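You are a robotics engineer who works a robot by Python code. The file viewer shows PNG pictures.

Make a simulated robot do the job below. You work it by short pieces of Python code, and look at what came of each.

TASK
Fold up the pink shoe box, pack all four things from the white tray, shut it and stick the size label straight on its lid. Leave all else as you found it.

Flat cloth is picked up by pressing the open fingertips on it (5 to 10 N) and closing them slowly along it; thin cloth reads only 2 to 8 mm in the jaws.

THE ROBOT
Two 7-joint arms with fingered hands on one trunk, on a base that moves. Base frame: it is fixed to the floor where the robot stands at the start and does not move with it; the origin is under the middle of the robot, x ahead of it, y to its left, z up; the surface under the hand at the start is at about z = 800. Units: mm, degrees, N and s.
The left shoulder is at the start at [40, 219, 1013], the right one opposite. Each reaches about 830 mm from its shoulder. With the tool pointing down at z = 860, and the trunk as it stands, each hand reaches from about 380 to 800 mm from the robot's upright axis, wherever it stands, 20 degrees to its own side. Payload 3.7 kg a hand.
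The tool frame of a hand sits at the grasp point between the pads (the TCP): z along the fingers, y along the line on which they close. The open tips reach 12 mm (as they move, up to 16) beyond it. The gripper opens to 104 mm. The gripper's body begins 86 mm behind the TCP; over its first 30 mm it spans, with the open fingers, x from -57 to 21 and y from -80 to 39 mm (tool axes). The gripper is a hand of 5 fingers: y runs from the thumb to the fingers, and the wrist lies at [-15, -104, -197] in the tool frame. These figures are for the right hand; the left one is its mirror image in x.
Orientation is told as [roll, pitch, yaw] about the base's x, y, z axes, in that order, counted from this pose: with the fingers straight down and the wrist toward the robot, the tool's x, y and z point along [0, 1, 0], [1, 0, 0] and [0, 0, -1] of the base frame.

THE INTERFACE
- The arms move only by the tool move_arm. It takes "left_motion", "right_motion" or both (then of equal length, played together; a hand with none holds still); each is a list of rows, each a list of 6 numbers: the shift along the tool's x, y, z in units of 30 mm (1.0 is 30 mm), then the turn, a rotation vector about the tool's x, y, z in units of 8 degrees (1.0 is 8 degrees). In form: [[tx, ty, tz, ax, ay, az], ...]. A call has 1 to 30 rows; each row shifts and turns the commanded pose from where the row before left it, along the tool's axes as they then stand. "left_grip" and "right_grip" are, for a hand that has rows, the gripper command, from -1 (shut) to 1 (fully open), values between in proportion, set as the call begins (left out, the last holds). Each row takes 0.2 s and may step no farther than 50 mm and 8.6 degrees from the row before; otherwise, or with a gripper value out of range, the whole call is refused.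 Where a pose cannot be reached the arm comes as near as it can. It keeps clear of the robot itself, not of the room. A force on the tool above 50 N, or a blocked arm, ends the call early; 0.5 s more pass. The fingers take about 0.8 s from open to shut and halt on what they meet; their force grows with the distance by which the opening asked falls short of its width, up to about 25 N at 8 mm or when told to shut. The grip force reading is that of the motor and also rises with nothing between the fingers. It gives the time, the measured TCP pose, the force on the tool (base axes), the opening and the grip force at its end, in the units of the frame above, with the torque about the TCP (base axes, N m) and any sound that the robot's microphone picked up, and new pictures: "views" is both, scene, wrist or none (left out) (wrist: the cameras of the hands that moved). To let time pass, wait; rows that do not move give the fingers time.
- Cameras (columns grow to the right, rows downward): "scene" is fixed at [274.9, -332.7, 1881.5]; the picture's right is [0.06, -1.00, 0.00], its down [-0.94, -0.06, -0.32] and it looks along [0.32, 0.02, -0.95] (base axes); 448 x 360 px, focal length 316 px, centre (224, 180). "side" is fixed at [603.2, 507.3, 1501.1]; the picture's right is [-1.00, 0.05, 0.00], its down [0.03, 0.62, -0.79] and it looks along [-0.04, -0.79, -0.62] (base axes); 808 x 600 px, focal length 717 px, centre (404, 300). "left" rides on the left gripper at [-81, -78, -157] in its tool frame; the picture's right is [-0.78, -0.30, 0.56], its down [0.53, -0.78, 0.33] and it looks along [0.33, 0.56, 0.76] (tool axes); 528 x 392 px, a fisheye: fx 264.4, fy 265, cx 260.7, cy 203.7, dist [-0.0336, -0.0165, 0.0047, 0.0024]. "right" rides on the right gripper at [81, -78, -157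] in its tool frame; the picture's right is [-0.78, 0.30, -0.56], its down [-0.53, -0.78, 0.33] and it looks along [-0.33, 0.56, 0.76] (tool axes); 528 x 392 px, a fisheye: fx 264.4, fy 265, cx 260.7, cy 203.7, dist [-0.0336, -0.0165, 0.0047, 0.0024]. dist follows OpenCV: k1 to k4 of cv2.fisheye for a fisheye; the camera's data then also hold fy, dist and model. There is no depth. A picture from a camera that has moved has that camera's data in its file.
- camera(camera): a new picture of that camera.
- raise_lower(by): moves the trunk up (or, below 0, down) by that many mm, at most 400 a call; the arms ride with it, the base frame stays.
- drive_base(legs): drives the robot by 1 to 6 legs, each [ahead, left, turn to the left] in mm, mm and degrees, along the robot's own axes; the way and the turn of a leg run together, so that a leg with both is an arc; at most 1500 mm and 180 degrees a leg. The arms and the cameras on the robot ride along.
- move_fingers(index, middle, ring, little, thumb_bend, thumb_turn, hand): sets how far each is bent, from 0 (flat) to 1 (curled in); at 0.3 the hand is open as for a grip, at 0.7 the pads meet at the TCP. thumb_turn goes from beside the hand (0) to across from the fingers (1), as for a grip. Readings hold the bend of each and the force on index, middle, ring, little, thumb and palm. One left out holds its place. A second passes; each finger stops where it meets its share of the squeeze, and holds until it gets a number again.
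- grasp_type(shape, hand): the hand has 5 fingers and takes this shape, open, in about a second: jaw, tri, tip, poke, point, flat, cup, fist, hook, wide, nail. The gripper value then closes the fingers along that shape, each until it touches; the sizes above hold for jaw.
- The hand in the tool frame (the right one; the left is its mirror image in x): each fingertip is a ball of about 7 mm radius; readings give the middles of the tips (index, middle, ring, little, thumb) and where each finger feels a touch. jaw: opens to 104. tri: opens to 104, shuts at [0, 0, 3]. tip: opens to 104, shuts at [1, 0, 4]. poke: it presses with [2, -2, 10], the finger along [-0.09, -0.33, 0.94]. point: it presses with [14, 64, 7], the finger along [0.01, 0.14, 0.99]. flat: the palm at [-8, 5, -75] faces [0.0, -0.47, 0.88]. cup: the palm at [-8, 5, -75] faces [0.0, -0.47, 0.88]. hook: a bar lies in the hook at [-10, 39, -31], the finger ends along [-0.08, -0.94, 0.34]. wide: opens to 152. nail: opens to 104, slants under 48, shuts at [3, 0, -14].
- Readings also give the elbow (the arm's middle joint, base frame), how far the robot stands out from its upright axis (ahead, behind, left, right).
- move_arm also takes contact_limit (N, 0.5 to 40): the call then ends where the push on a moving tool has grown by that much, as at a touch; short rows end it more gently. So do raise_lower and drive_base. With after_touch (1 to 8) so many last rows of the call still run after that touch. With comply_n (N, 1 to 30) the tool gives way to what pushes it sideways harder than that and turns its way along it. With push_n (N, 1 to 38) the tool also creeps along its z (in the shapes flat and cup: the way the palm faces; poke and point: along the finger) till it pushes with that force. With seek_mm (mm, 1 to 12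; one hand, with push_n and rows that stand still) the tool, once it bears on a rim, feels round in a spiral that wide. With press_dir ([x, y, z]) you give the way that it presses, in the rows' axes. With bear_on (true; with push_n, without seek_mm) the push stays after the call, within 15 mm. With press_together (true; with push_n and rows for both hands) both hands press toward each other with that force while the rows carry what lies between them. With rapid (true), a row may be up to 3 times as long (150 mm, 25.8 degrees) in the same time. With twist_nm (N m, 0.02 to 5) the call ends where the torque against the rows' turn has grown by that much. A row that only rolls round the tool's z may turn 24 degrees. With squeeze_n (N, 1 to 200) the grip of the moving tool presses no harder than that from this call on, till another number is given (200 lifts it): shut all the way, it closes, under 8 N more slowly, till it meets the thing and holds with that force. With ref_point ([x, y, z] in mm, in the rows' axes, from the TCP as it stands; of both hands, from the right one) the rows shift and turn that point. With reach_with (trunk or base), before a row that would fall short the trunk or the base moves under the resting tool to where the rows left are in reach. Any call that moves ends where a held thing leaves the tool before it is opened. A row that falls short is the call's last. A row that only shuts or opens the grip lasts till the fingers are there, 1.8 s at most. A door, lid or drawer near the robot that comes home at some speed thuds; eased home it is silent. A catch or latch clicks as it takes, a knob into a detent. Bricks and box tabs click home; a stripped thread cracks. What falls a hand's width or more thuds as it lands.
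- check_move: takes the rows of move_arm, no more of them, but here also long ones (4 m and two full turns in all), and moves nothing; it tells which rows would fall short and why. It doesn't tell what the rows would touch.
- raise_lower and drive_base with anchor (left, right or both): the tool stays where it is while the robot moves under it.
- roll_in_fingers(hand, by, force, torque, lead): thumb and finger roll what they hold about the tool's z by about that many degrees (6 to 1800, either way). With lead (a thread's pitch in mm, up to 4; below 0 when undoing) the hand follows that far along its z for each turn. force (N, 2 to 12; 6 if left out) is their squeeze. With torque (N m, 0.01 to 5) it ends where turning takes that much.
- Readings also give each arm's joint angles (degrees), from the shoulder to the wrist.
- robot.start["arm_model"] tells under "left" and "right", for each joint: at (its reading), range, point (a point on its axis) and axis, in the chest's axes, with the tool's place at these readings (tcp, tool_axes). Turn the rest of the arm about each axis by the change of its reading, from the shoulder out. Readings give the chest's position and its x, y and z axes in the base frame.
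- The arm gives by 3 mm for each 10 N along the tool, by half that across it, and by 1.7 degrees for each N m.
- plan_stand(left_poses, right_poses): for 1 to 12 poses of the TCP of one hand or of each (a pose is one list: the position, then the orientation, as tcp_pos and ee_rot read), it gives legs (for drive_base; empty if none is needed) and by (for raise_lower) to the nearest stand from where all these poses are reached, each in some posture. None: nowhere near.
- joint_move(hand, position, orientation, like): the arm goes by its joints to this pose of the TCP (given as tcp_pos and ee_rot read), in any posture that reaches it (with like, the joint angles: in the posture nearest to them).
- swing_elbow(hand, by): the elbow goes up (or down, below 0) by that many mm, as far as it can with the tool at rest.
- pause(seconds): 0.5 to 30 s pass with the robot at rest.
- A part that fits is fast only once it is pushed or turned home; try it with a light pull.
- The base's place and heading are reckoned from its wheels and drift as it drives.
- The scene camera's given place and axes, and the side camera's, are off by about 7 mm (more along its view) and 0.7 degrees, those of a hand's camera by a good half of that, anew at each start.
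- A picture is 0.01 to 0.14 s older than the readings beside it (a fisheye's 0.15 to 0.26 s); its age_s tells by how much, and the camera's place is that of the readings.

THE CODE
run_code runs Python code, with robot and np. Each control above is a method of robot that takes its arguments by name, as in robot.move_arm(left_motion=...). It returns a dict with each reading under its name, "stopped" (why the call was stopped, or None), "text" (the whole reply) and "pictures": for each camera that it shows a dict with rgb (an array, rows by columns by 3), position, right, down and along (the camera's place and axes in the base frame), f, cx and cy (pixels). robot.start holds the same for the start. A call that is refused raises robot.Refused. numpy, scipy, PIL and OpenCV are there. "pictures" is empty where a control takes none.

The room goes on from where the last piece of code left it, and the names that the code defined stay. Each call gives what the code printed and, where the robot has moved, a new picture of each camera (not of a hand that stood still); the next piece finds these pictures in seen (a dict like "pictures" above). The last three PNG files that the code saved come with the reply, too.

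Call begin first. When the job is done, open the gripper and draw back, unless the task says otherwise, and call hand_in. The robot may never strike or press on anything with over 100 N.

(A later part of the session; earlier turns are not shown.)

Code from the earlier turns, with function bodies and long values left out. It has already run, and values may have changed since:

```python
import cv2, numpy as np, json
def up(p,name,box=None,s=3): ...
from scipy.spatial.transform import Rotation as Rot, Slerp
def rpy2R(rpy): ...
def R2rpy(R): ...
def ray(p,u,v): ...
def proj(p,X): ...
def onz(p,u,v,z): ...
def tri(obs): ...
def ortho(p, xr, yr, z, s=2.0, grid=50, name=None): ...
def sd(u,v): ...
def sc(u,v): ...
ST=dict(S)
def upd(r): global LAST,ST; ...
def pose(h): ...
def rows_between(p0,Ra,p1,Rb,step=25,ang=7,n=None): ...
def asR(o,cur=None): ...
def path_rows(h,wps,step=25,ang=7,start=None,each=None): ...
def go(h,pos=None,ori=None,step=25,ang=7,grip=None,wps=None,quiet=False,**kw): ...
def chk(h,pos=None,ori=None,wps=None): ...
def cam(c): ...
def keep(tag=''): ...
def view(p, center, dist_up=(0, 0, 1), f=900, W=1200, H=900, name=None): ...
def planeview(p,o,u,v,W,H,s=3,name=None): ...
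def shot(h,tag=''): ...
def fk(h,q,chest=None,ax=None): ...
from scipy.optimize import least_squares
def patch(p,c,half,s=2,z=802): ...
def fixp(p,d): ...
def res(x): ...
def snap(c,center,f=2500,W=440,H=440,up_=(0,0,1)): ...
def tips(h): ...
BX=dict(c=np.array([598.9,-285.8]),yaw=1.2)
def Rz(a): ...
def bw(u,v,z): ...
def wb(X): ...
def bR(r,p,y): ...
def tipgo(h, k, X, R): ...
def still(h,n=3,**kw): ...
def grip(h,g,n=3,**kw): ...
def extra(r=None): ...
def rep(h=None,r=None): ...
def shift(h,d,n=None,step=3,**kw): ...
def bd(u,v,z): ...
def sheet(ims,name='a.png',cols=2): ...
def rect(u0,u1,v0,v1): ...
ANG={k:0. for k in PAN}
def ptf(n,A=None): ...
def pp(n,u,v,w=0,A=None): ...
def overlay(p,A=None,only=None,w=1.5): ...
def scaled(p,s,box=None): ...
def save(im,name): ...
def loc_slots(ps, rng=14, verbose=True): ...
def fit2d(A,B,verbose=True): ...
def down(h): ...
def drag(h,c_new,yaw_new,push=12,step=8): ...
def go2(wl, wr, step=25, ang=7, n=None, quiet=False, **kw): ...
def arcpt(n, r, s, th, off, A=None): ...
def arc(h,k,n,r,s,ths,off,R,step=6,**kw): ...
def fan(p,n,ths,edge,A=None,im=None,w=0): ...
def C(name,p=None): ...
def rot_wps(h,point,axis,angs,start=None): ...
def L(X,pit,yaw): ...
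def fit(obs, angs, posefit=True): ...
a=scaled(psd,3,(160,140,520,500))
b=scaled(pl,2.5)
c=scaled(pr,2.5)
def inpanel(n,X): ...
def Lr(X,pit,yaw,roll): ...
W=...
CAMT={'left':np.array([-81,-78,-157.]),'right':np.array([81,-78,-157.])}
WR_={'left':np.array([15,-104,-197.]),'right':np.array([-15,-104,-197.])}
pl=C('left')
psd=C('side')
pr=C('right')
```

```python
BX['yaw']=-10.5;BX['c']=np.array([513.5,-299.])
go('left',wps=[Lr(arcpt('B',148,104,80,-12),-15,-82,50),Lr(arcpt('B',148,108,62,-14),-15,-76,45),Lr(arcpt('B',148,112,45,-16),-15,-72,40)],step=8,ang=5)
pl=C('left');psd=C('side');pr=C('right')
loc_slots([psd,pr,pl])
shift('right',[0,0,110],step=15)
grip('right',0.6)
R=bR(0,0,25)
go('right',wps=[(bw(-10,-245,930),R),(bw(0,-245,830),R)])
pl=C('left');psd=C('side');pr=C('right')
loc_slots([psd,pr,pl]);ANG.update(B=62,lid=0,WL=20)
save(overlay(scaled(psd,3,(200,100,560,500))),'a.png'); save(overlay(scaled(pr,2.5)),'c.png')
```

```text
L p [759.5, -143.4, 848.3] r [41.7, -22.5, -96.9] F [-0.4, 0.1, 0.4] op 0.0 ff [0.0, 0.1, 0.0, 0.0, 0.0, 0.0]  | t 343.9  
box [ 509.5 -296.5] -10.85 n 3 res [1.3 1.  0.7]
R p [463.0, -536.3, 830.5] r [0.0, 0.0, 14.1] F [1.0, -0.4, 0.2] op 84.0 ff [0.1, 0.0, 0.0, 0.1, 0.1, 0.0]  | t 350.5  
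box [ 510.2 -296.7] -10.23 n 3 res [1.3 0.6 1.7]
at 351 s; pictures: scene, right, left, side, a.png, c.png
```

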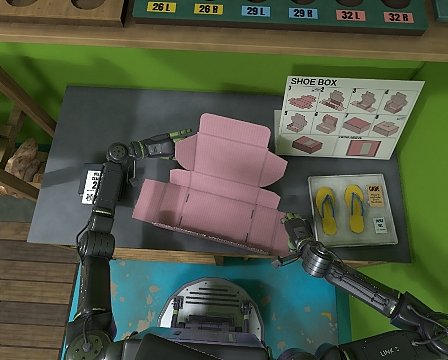

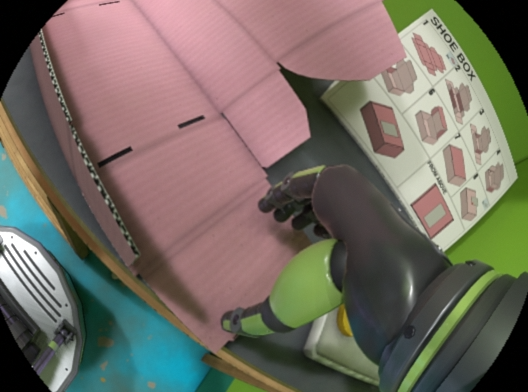

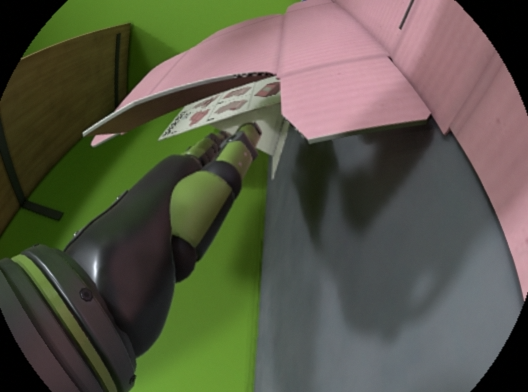

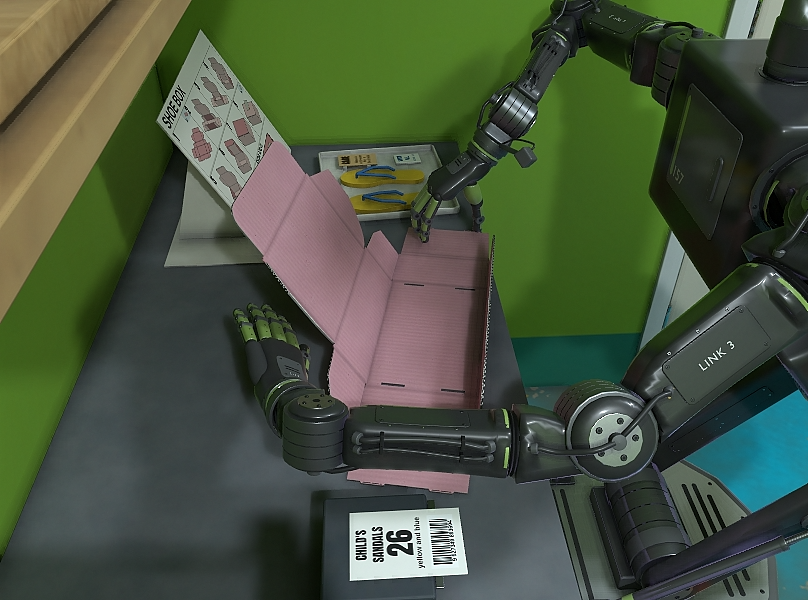

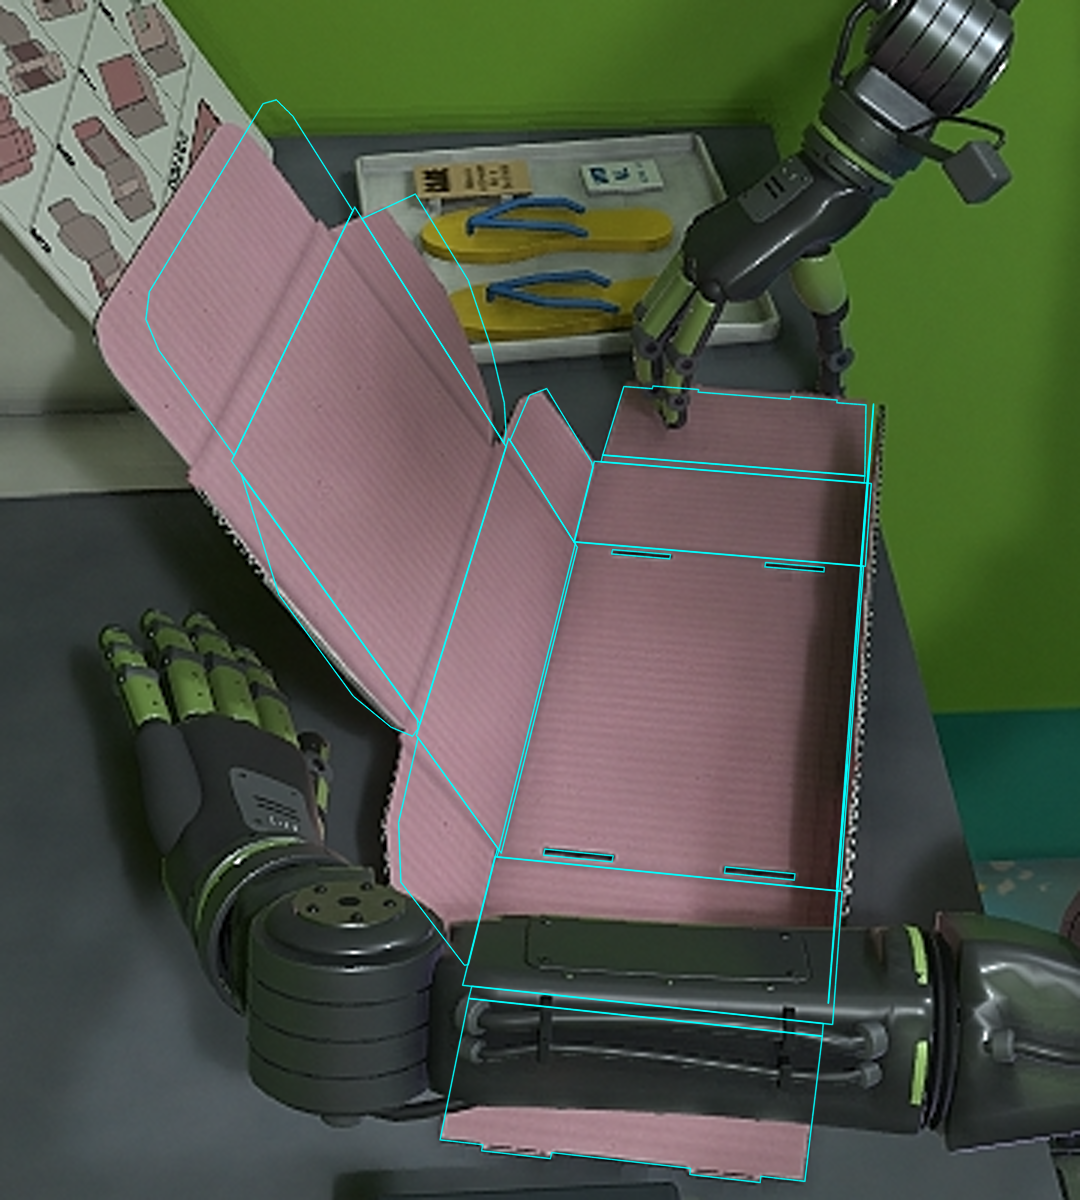

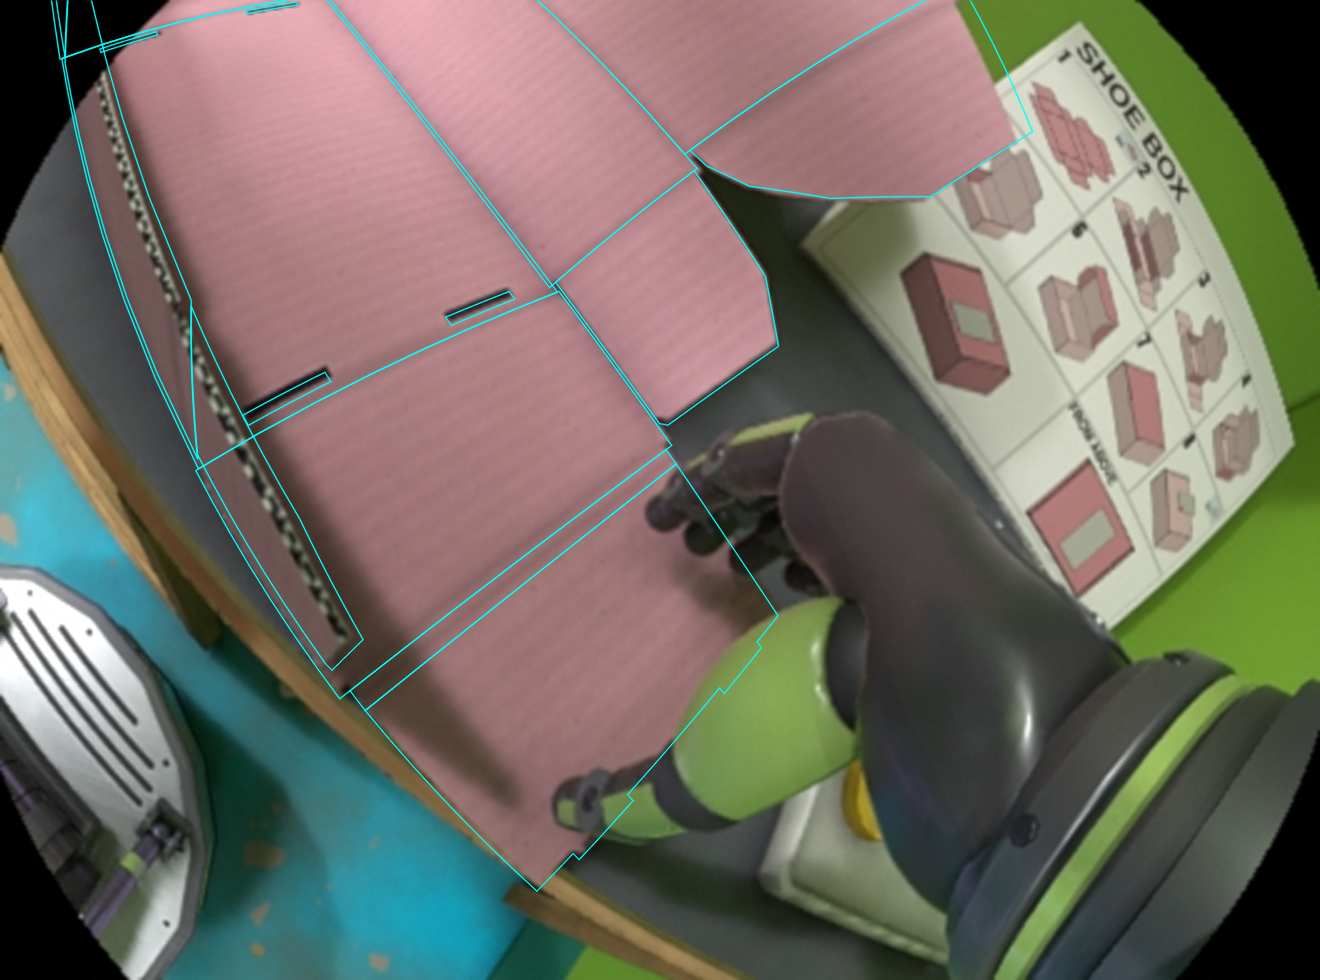

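```python
ANG.update(B=59,lid=-3,F=87,WL=20)
R=bR(0,0,25)
go('right',bw(2,-243,808),R,step=3,contact_limit=3)
still('right',8,push_n=27,bear_on=True); rep('right'); print(wb(tips('right')))
def Lt(X,pit,yaw,roll,k=4):
    Q=Rot.from_rotvec(bd(0,-1,0)*np.radians(roll)).as_matrix()@bR(0,pit,yaw); return (tipgo('left',k,X,Q),Q)
W=[Lt(arcpt('B',118,125,48,-10),-15,-72,45),Lt(arcpt('B',120,85,50,-10),-18,-74,50),Lt(arcpt('B',120,85,70,-10),-18,-80,50),Lt(arcpt('B',120,85,90,-10),-18,-86,50),Lt(arcpt('B',120,85,105,-10),-18,-88,50),Lt(arcpt('B',120,85,120,-10),-18,-88,50),Lt(arcpt('B',120,85,134,-10),-18,-88,50)]
for (p,Q),t in zip(W,[48,50,70,90,105,120,134]):
    ANG['B']=t;ANG['lid']=0
    print(t,'cam',p+Q@CAMT['left'],'wrist',p+Q@WR_['left'],'idx',inpanel('B',p+Q@np.array(ST['left_fingertips'][0])),'tbase',inpanel('B',p+Q@np.array([-15,-20,-105])),'cam',inpanel('B',p+Q@CAMT['left']))
ANG['B']=59
r=chk('left',wps=W)
```

```text
R p [466.8, -535.7, 814.2] r [0.0, 0.1, 14.6] F [-0.5, 0.3, 0.6] op 84.1 ff [0.1, 1.1, 0.1, 0.0, 0.0, 0.0] [None, [-8.1, 48.9, 12.0], None, None, None] | t 352.5 STOP stopped in row 7 (right hand): the force on the tool changed by as much as was asked; the  
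R p [468.0, -534.6, 813.7] r [-0.4, -1.1, 14.5] F [-3.8, -4.0, 28.9] op 82.5 ff [0.0, 16.8, 0.0, 0.0, 11.9, 0.0] [None, [-8.0, 48.1, 12.2], None, None, [2.0, -57.3, 9.7]] | t 354.6  
[[  42.  -215.7  809.6]
 [  48.6 -231.7  810.1]
 [  56.6 -246.2  815.2]
 [  59.6 -260.5  828.9]
 [ -44.6 -263.   809.5]]
48 cam [609.1 -46.7 870.8] wrist [654.    9.6 950.2] idx [236.4  92.4 -25. ] tbase [195.3 217.9  26.2] cam [113.  263.6  65.8]
50 cam [611.8 -81.4 863.1] wrist [652.1 -25.5 945.3] idx [238.1  50.4 -20.6] tbase [198.2 179.7  21.3] cam [115.1 230.   52.9]
70 cam [589.3 -69.2 898.9] wrist [631.8 -22.8 985.7] idx [228.6  46.5 -32.1] tbase [218.2 179.3  16.3] cam [156.3 237.9  72.4]
90 cam [560.9 -57.7 922.1] wrist [ 605.   -21.3 1012.8] idx [216.   43.  -38.1] tbase [233.6 177.8   1.9] cam [199.6 244.2  71.5]
105 cam [533.9 -51.1 924.9] wrist [ 578.3  -18.  1016.7] idx [207.3  42.  -40.3] tbase [237.3 177.1 -10.1] cam [223.9 246.   64. ]
120 cam [504.4 -45.8 915.3] wrist [ 548.8  -12.7 1007.1] idx [199.2  42.  -41.5] tbase [236.  177.1 -20. ] cam [242.2 246.   55.1]
134 cam [480.  -41.4 899.7] wrist [524.4  -8.3 991.5] idx [191.5  42.  -40.6] tbase [232.5 177.1 -28.7] cam [256.7 246.   42.7]
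every row is in reach
left fingertips at the last pose, as now bent (base frame): [[549.0, -262.0, 909.0], [563.0, -275.0, 925.0], [577.0, -267.0, 943.0], [591.0, -244.0, 964.0], [531.0, -215.0, 893.0]]
at 355 s; pictures: scene, right, side
```

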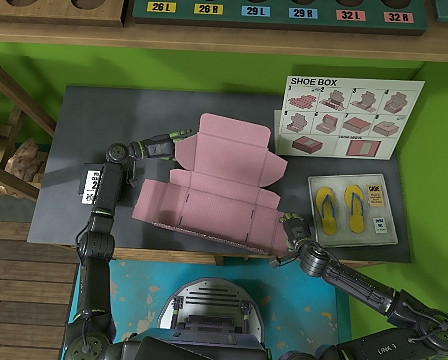

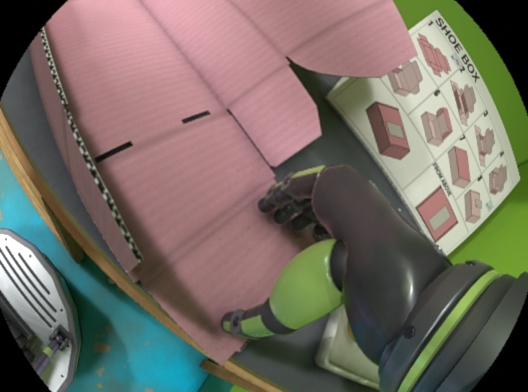

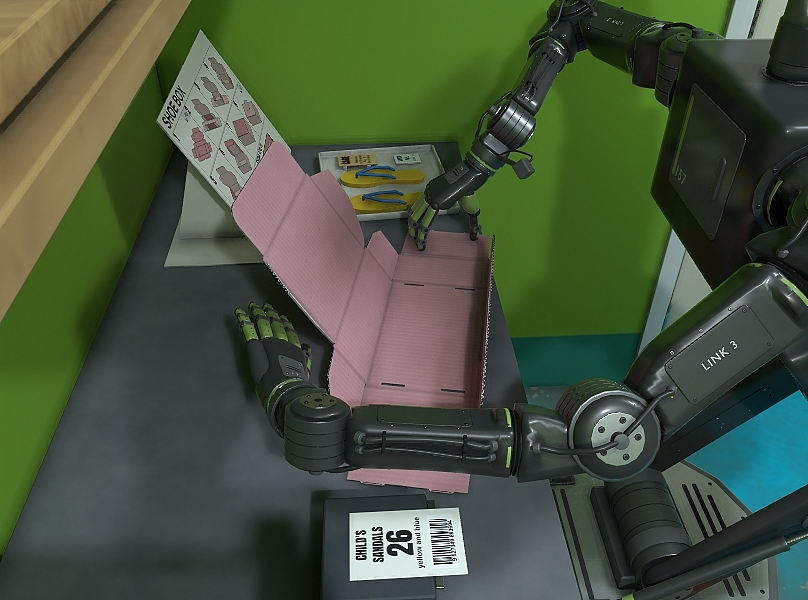

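```python
W=[Lt(arcpt('B',120,135,62,0),-17,-78,45),Lt(arcpt('B',120,120,78,-6),-19,-84,48),Lt(arcpt('B',120,95,92,-10),-19,-88,50),Lt(arcpt('B',120,90,106,-10),-18,-88,50),Lt(arcpt('B',120,90,120,-10),-18,-88,50)]
for w in W:
    r=go('left',wps=[w],step=5,ang=4)
    if r['stopped'] or max(ST['left_finger forces'])>8: break
rep('right')
pl=C('left');psd=C('side');pr=C('right')
ANG.update(B=117,lid=6,WL=25)
save(overlay(scaled(psd,3,(250,100,610,500))),'a.png'); save(overlay(scaled(pr,2.5)),'c.png')
```

```text
L p [741.7, -151.8, 883.6] r [47.6, -20.2, -104.3] F [0.0, 0.3, -0.6] op 95.8 ff [0.5, 0.0, 0.1, 0.0, 0.0, 0.0] [[-13.7, 85.7, -47.8], None, None, None, None] | t 356.9  
L p [717.4, -169.6, 900.8] r [50.5, -17.5, -110.8] F [1.0, 1.3, -0.1] op 0.0 ff [0.0, 0.0, 0.0, 0.0, 1.5, 0.0] [None, None, None, None, [-49.4, 62.2, -48.0]] | t 359.0  
L p [690.0, -184.3, 917.1] r [51.8, -13.4, -115.6] F [4.5, 16.9, 6.6] op 0.0 ff [0.0, 0.1, 0.1, 0.1, 18.8, 0.0] [None, None, None, None, [-54.1, 59.1, -49.3]] | t 361.1  
R p [469.9, -536.0, 813.4] r [-0.4, -0.6, 14.3] F [-2.8, -5.7, 25.0] op 81.5 ff [4.9, 10.5, 0.0, 0.0, 10.1, 0.1] [[7.6, 52.0, 10.6], [-8.7, 46.5, 11.2], None, None, [1.8, -59.1, 9.4]] | t 361.1
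at 361 s; pictures: scene, left, side, a.png, c.png
```

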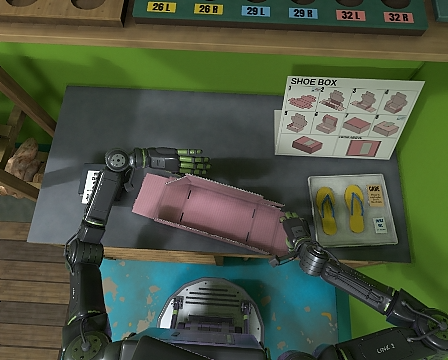

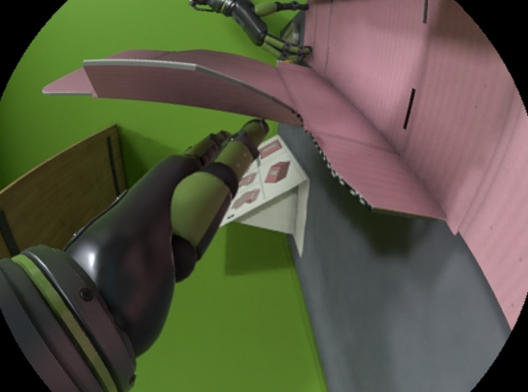

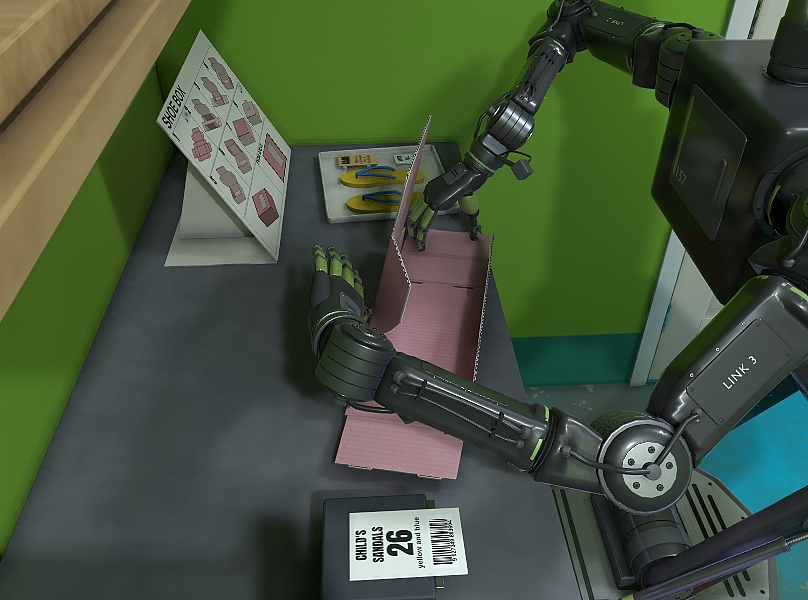

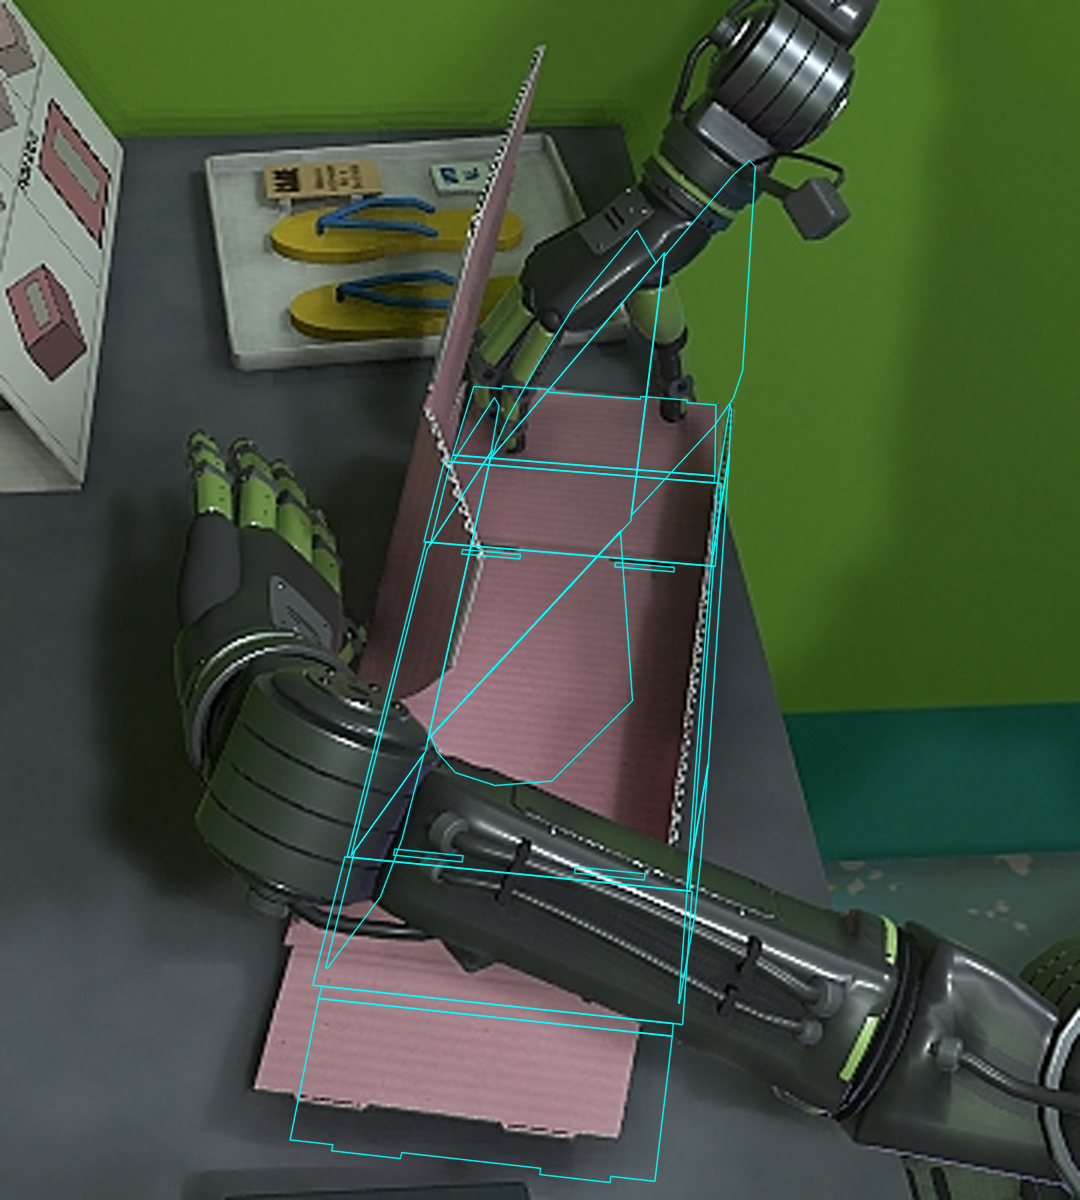

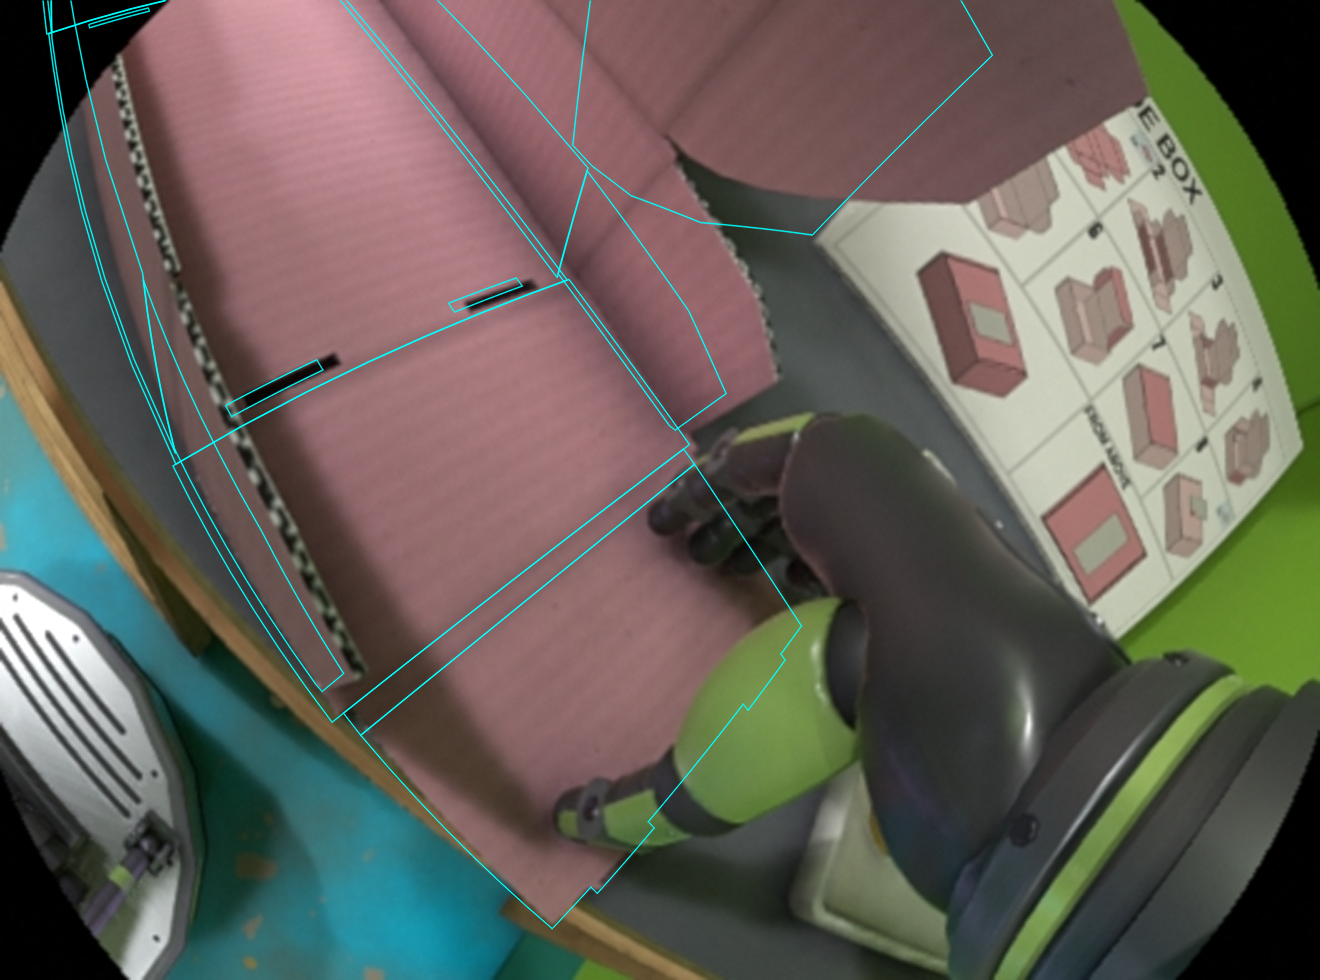

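```python
shift('left',bd(3,14,2),step=3); rep('left')
shift('left',bd(20,4,0),step=4); rep('left')
go('left',wps=[Lt(arcpt('B',120,112,62,-12),-19,-82,50)],step=5,ang=4)
pl=C('left');psd=C('side');pr=C('right')
loc_slots([psd,pr,pl]);ANG.update(B=62,lid=-2,WL=15)
save(overlay(scaled(psd,3,(200,100,560,500))),'a.png'); save(overlay(scaled(pl,2.5)),'c.png')
```

```text
L p [695.2, -178.2, 914.7] r [52.0, -13.1, -113.6] F [1.2, 0.3, 0.5] op 0.0 ff [0.0, 0.0, 0.0, 0.0, 1.4, 0.0] [None, None, None, None, [-48.6, 62.0, -48.7]] | t 362.8  
L p [715.1, -179.1, 915.3] r [52.0, -13.1, -113.6] F [0.7, 1.0, 0.1] op 0.0 ff [0.0, 0.0, 0.1, 0.0, 0.8, 0.0] [None, None, None, None, [-49.2, 62.2, -48.8]] | t 364.5  
L p [751.8, -180.9, 889.2] r [52.7, -17.8, -110.5] F [0.9, -0.6, -0.2] op 0.0 ff [0.1, 0.1, 0.0, 0.0, 0.0, 0.0]  | t 366.8  
too few [[  42.  -116.9]
 [  42.  -116.9]]
at 367 s; pictures: scene, left, side, a.png, c.png
```

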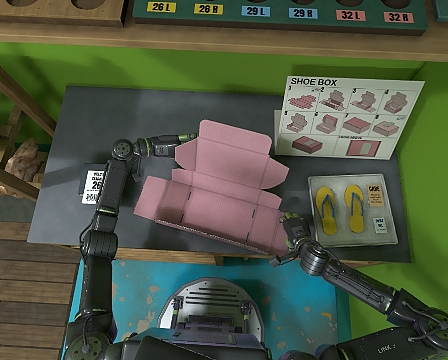

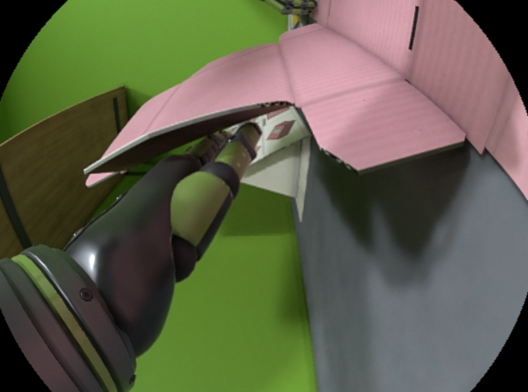

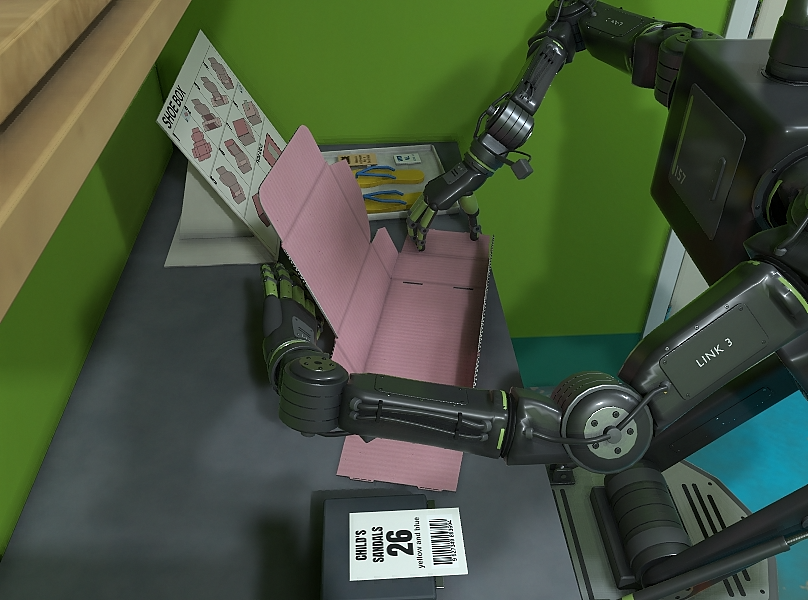

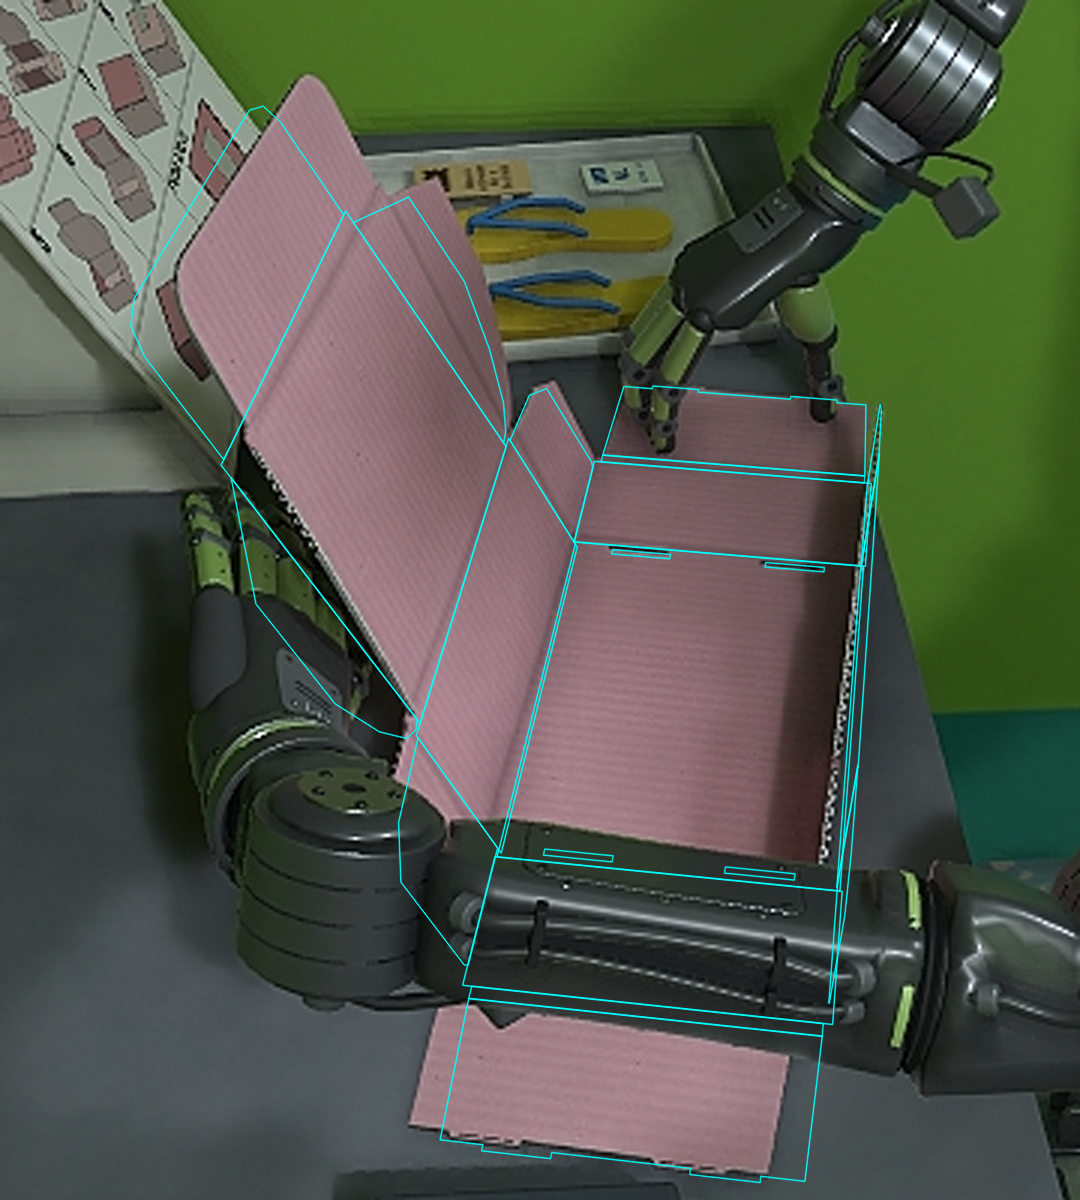

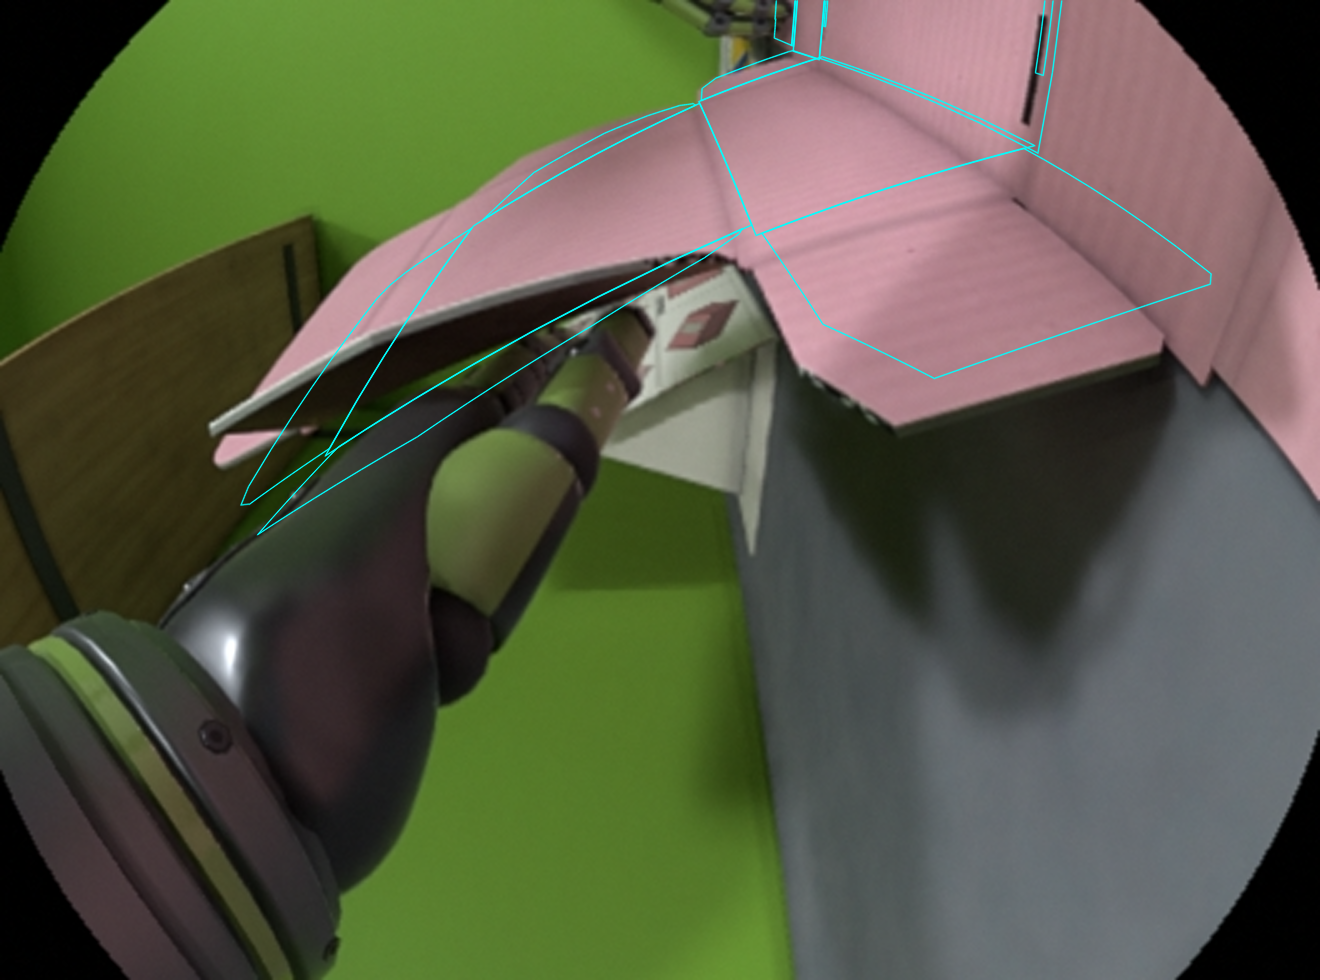

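```python
a=scaled(psd,3,(200,100,560,500));b=scaled(pl,2.5)
fit([(a,'IL',(73.5,284),(410,1124)),(a,'IL',(-73.5,284),(769,1172)),(a,'BeR',(139,-194.5),(553,381)),(a,'WR',(279,-180.5),(437,181)),(a,'base',(42,-116.9),(641,551)),(a,'base',(-42,-116.9),(794,566)),
(b,'BeL',(139,194.5),(895,427)),(b,'BeL',(85,194.5),(1160,347)),(b,'WL',(279,180.5),(210,427)),(b,'OL',(80,202),(1205,385))],['B','lid','WL'])
print(inpanel('lid',tips('left')))
W=[Lt(arcpt('B',120,88,ANG['B']-5,-13),-21,-82,50),Lt(arcpt('B',120,88,80,-10),-20,-85,50),Lt(arcpt('B',120,88,95,-10),-19,-88,50),Lt(arcpt('B',120,88,108,-10),-18,-88,50),Lt(arcpt('B',120,88,120,-10),-18,-88,50)]
r=chk('left',wps=W)
for w in W:
    r=go('left',wps=[w],step=5,ang=4,contact_limit=6)
    if r['stopped'] or max(ST['left_finger forces'])>8: break
pl=C('left');psd=C('side');pr=C('right')
ANG.update(B=117,lid=6)
save(overlay(scaled(psd,3,(250,100,610,500))),'a.png'); save(overlay(scaled(pr,2.5)),'c.png')
```

```text
box [ 515. -300.] -12.35 {'B': 63.2, 'lid': 3.0, 'WL': 33.0} res [2.4 2.7 0.6 0.5 0.8 0.9 1.7 3.4 2.1 4.9]
[[226.2  80.8 -26.3]
 [248.2  73.7 -36.1]
 [268.3  87.4 -39. ]
 [288.2 116.  -38. ]
 [196.1 120.4  -7.8]]
every row is in reach
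left fingertips at the last pose, as now bent (base frame): [[577.0, -268.0, 926.0], [592.0, -281.0, 942.0], [606.0, -273.0, 959.0], [621.0, -251.0, 980.0], [562.0, -220.0, 909.0]]
L p [763.3, -220.4, 877.9] r [53.8, -19.5, -113.6] F [0.1, 0.5, 0.1] op 0.0 ff [0.1, 0.1, 0.0, 0.0, 0.1, 0.1]  | t 369.7  
L p [720.9, -211.7, 906.3] r [52.4, -16.5, -115.2] F [0.8, -0.6, 0.0] op 0.0 ff [0.1, 0.0, 0.1, 0.0, 0.8, 0.0] [None, None, None, None, [-39.6, 38.9, -65.4]] | t 372.4  
L p [690.8, -206.6, 910.5] r [52.0, -13.5, -115.7] F [0.7, 0.3, 0.4] op 0.0 ff [0.0, 0.1, 0.0, 0.0, 1.3, 0.1] [None, None, None, None, [-47.6, 55.0, -52.1]] | t 374.3  
L p [661.5, -201.6, 909.6] r [51.9, -13.1, -115.3] F [0.8, -0.5, -0.3] op 0.0 ff [0.1, 0.0, 0.0, 0.1, 1.6, 0.0] [None, None, None, None, [-50.0, 54.7, -51.8]] | t 376.0  
L p [641.8, -195.2, 898.8] r [51.7, -12.9, -115.1] F [0.5, -1.8, 0.4] op 0.0 ff [0.0, 0.0, 0.0, 0.1, 1.5, 0.1] [None, None, None, None, [-47.8, 57.2, -50.7]] | t 377.5
at 378 s; pictures: scene, left, side, a.png, c.png
```

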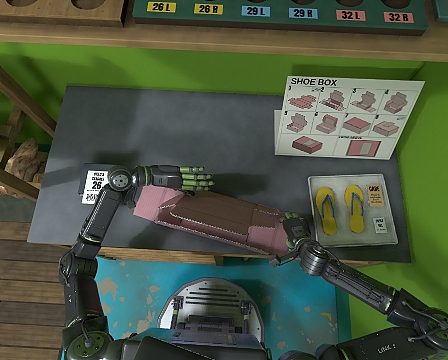

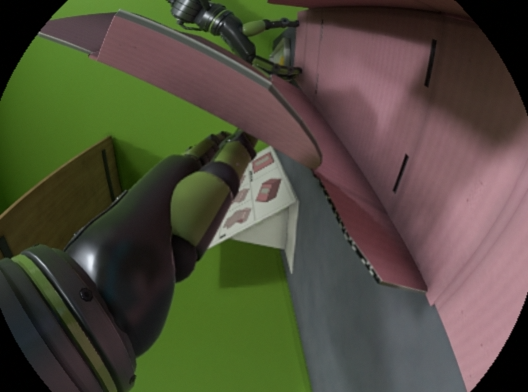

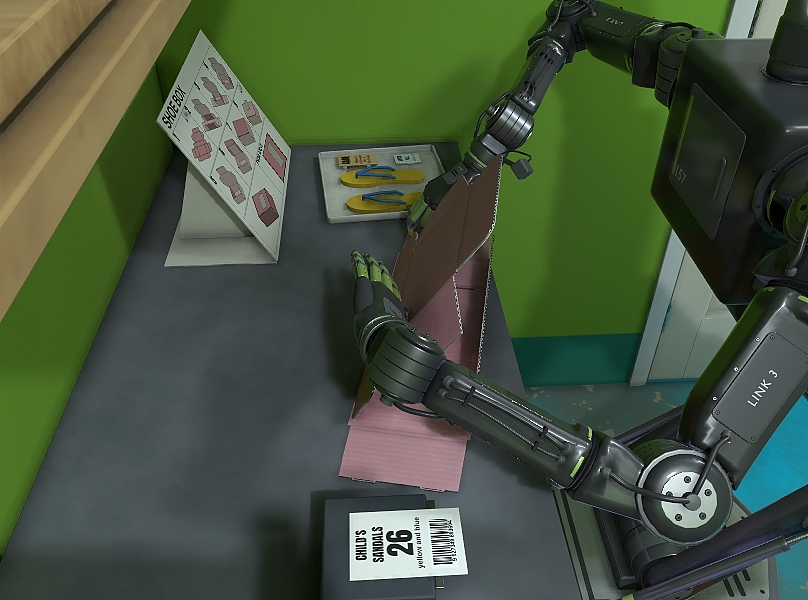

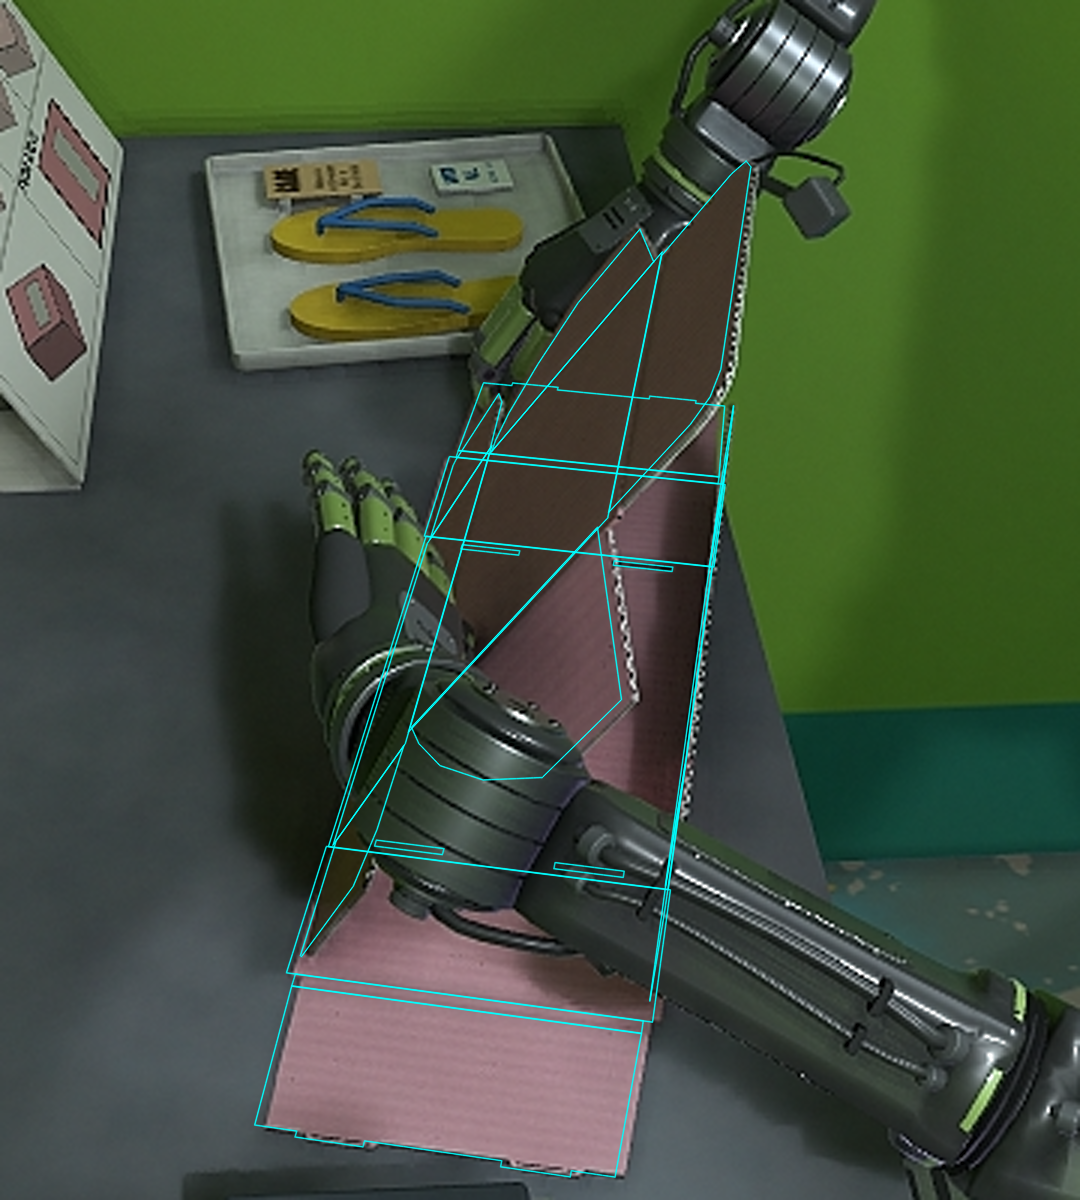

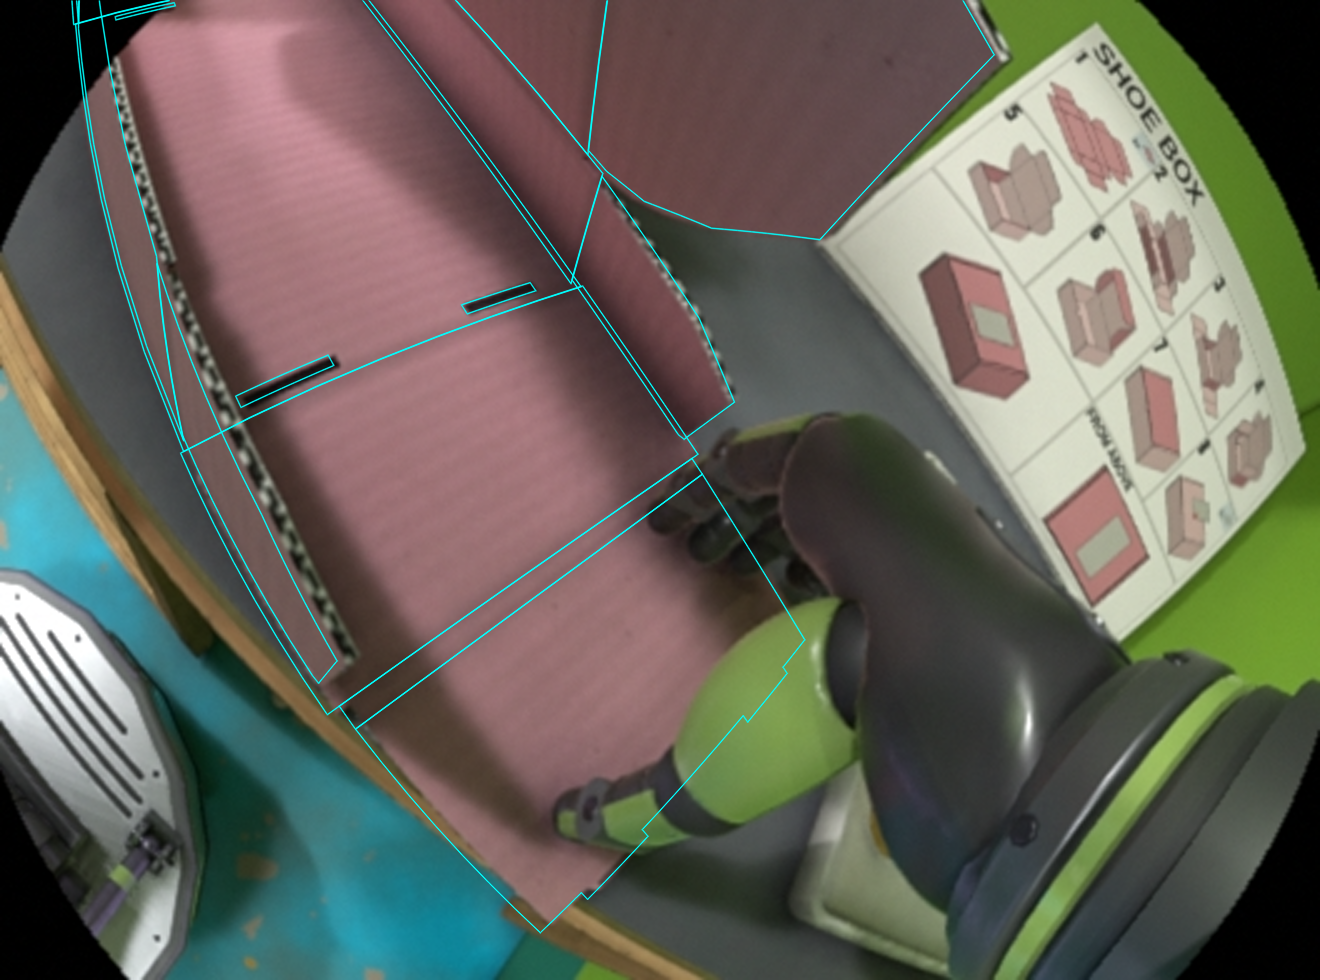

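```python
go('left',wps=[Lt(arcpt('B',120,88,126,-10),-18,-88,50),Lt(arcpt('B',120,88,132,-10),-18,-88,50)],step=5,ang=4,contact_limit=6)
pr0=C('right');ANG.update(B=129)
save(overlay(scaled(pr0,2.5)),'b.png')
go('left',wps=[Lt(arcpt('B',120,88,t,-10),-19,-87,50) for t in (120,108,96,86)]+[Lt(arcpt('B',120,95,74,-12),-20,-84,50)],step=5,ang=4)
pl=C('left');psd=C('side');pr=C('right')
ANG.update(B=90,lid=0,F=90)
loc_slots([psd,pr,pl])
save(overlay(scaled(psd,3,(250,100,610,500))),'a.png'); save(overlay(scaled(pr,2.5)),'c.png')
```

```text
L p [619.4, -191.2, 887.2] r [51.6, -13.1, -115.0] F [2.2, -0.4, 1.1] op 0.0 ff [0.1, 0.0, 0.0, 0.0, 1.8, 0.0] [None, None, None, None, [-49.5, 62.4, -48.1]] | t 379.2  
L p [733.2, -209.6, 899.9] r [53.2, -17.0, -114.4] F [0.4, -0.5, -0.3] op 0.0 ff [0.1, 0.1, 0.0, 0.0, 0.0, 0.0]  | t 385.3  
box [ 516.2 -300.4] -12.47 n 3 res [0.5 0.8 0.8]
at 385 s; pictures: scene, left, side, b.png, a.png, c.png
```

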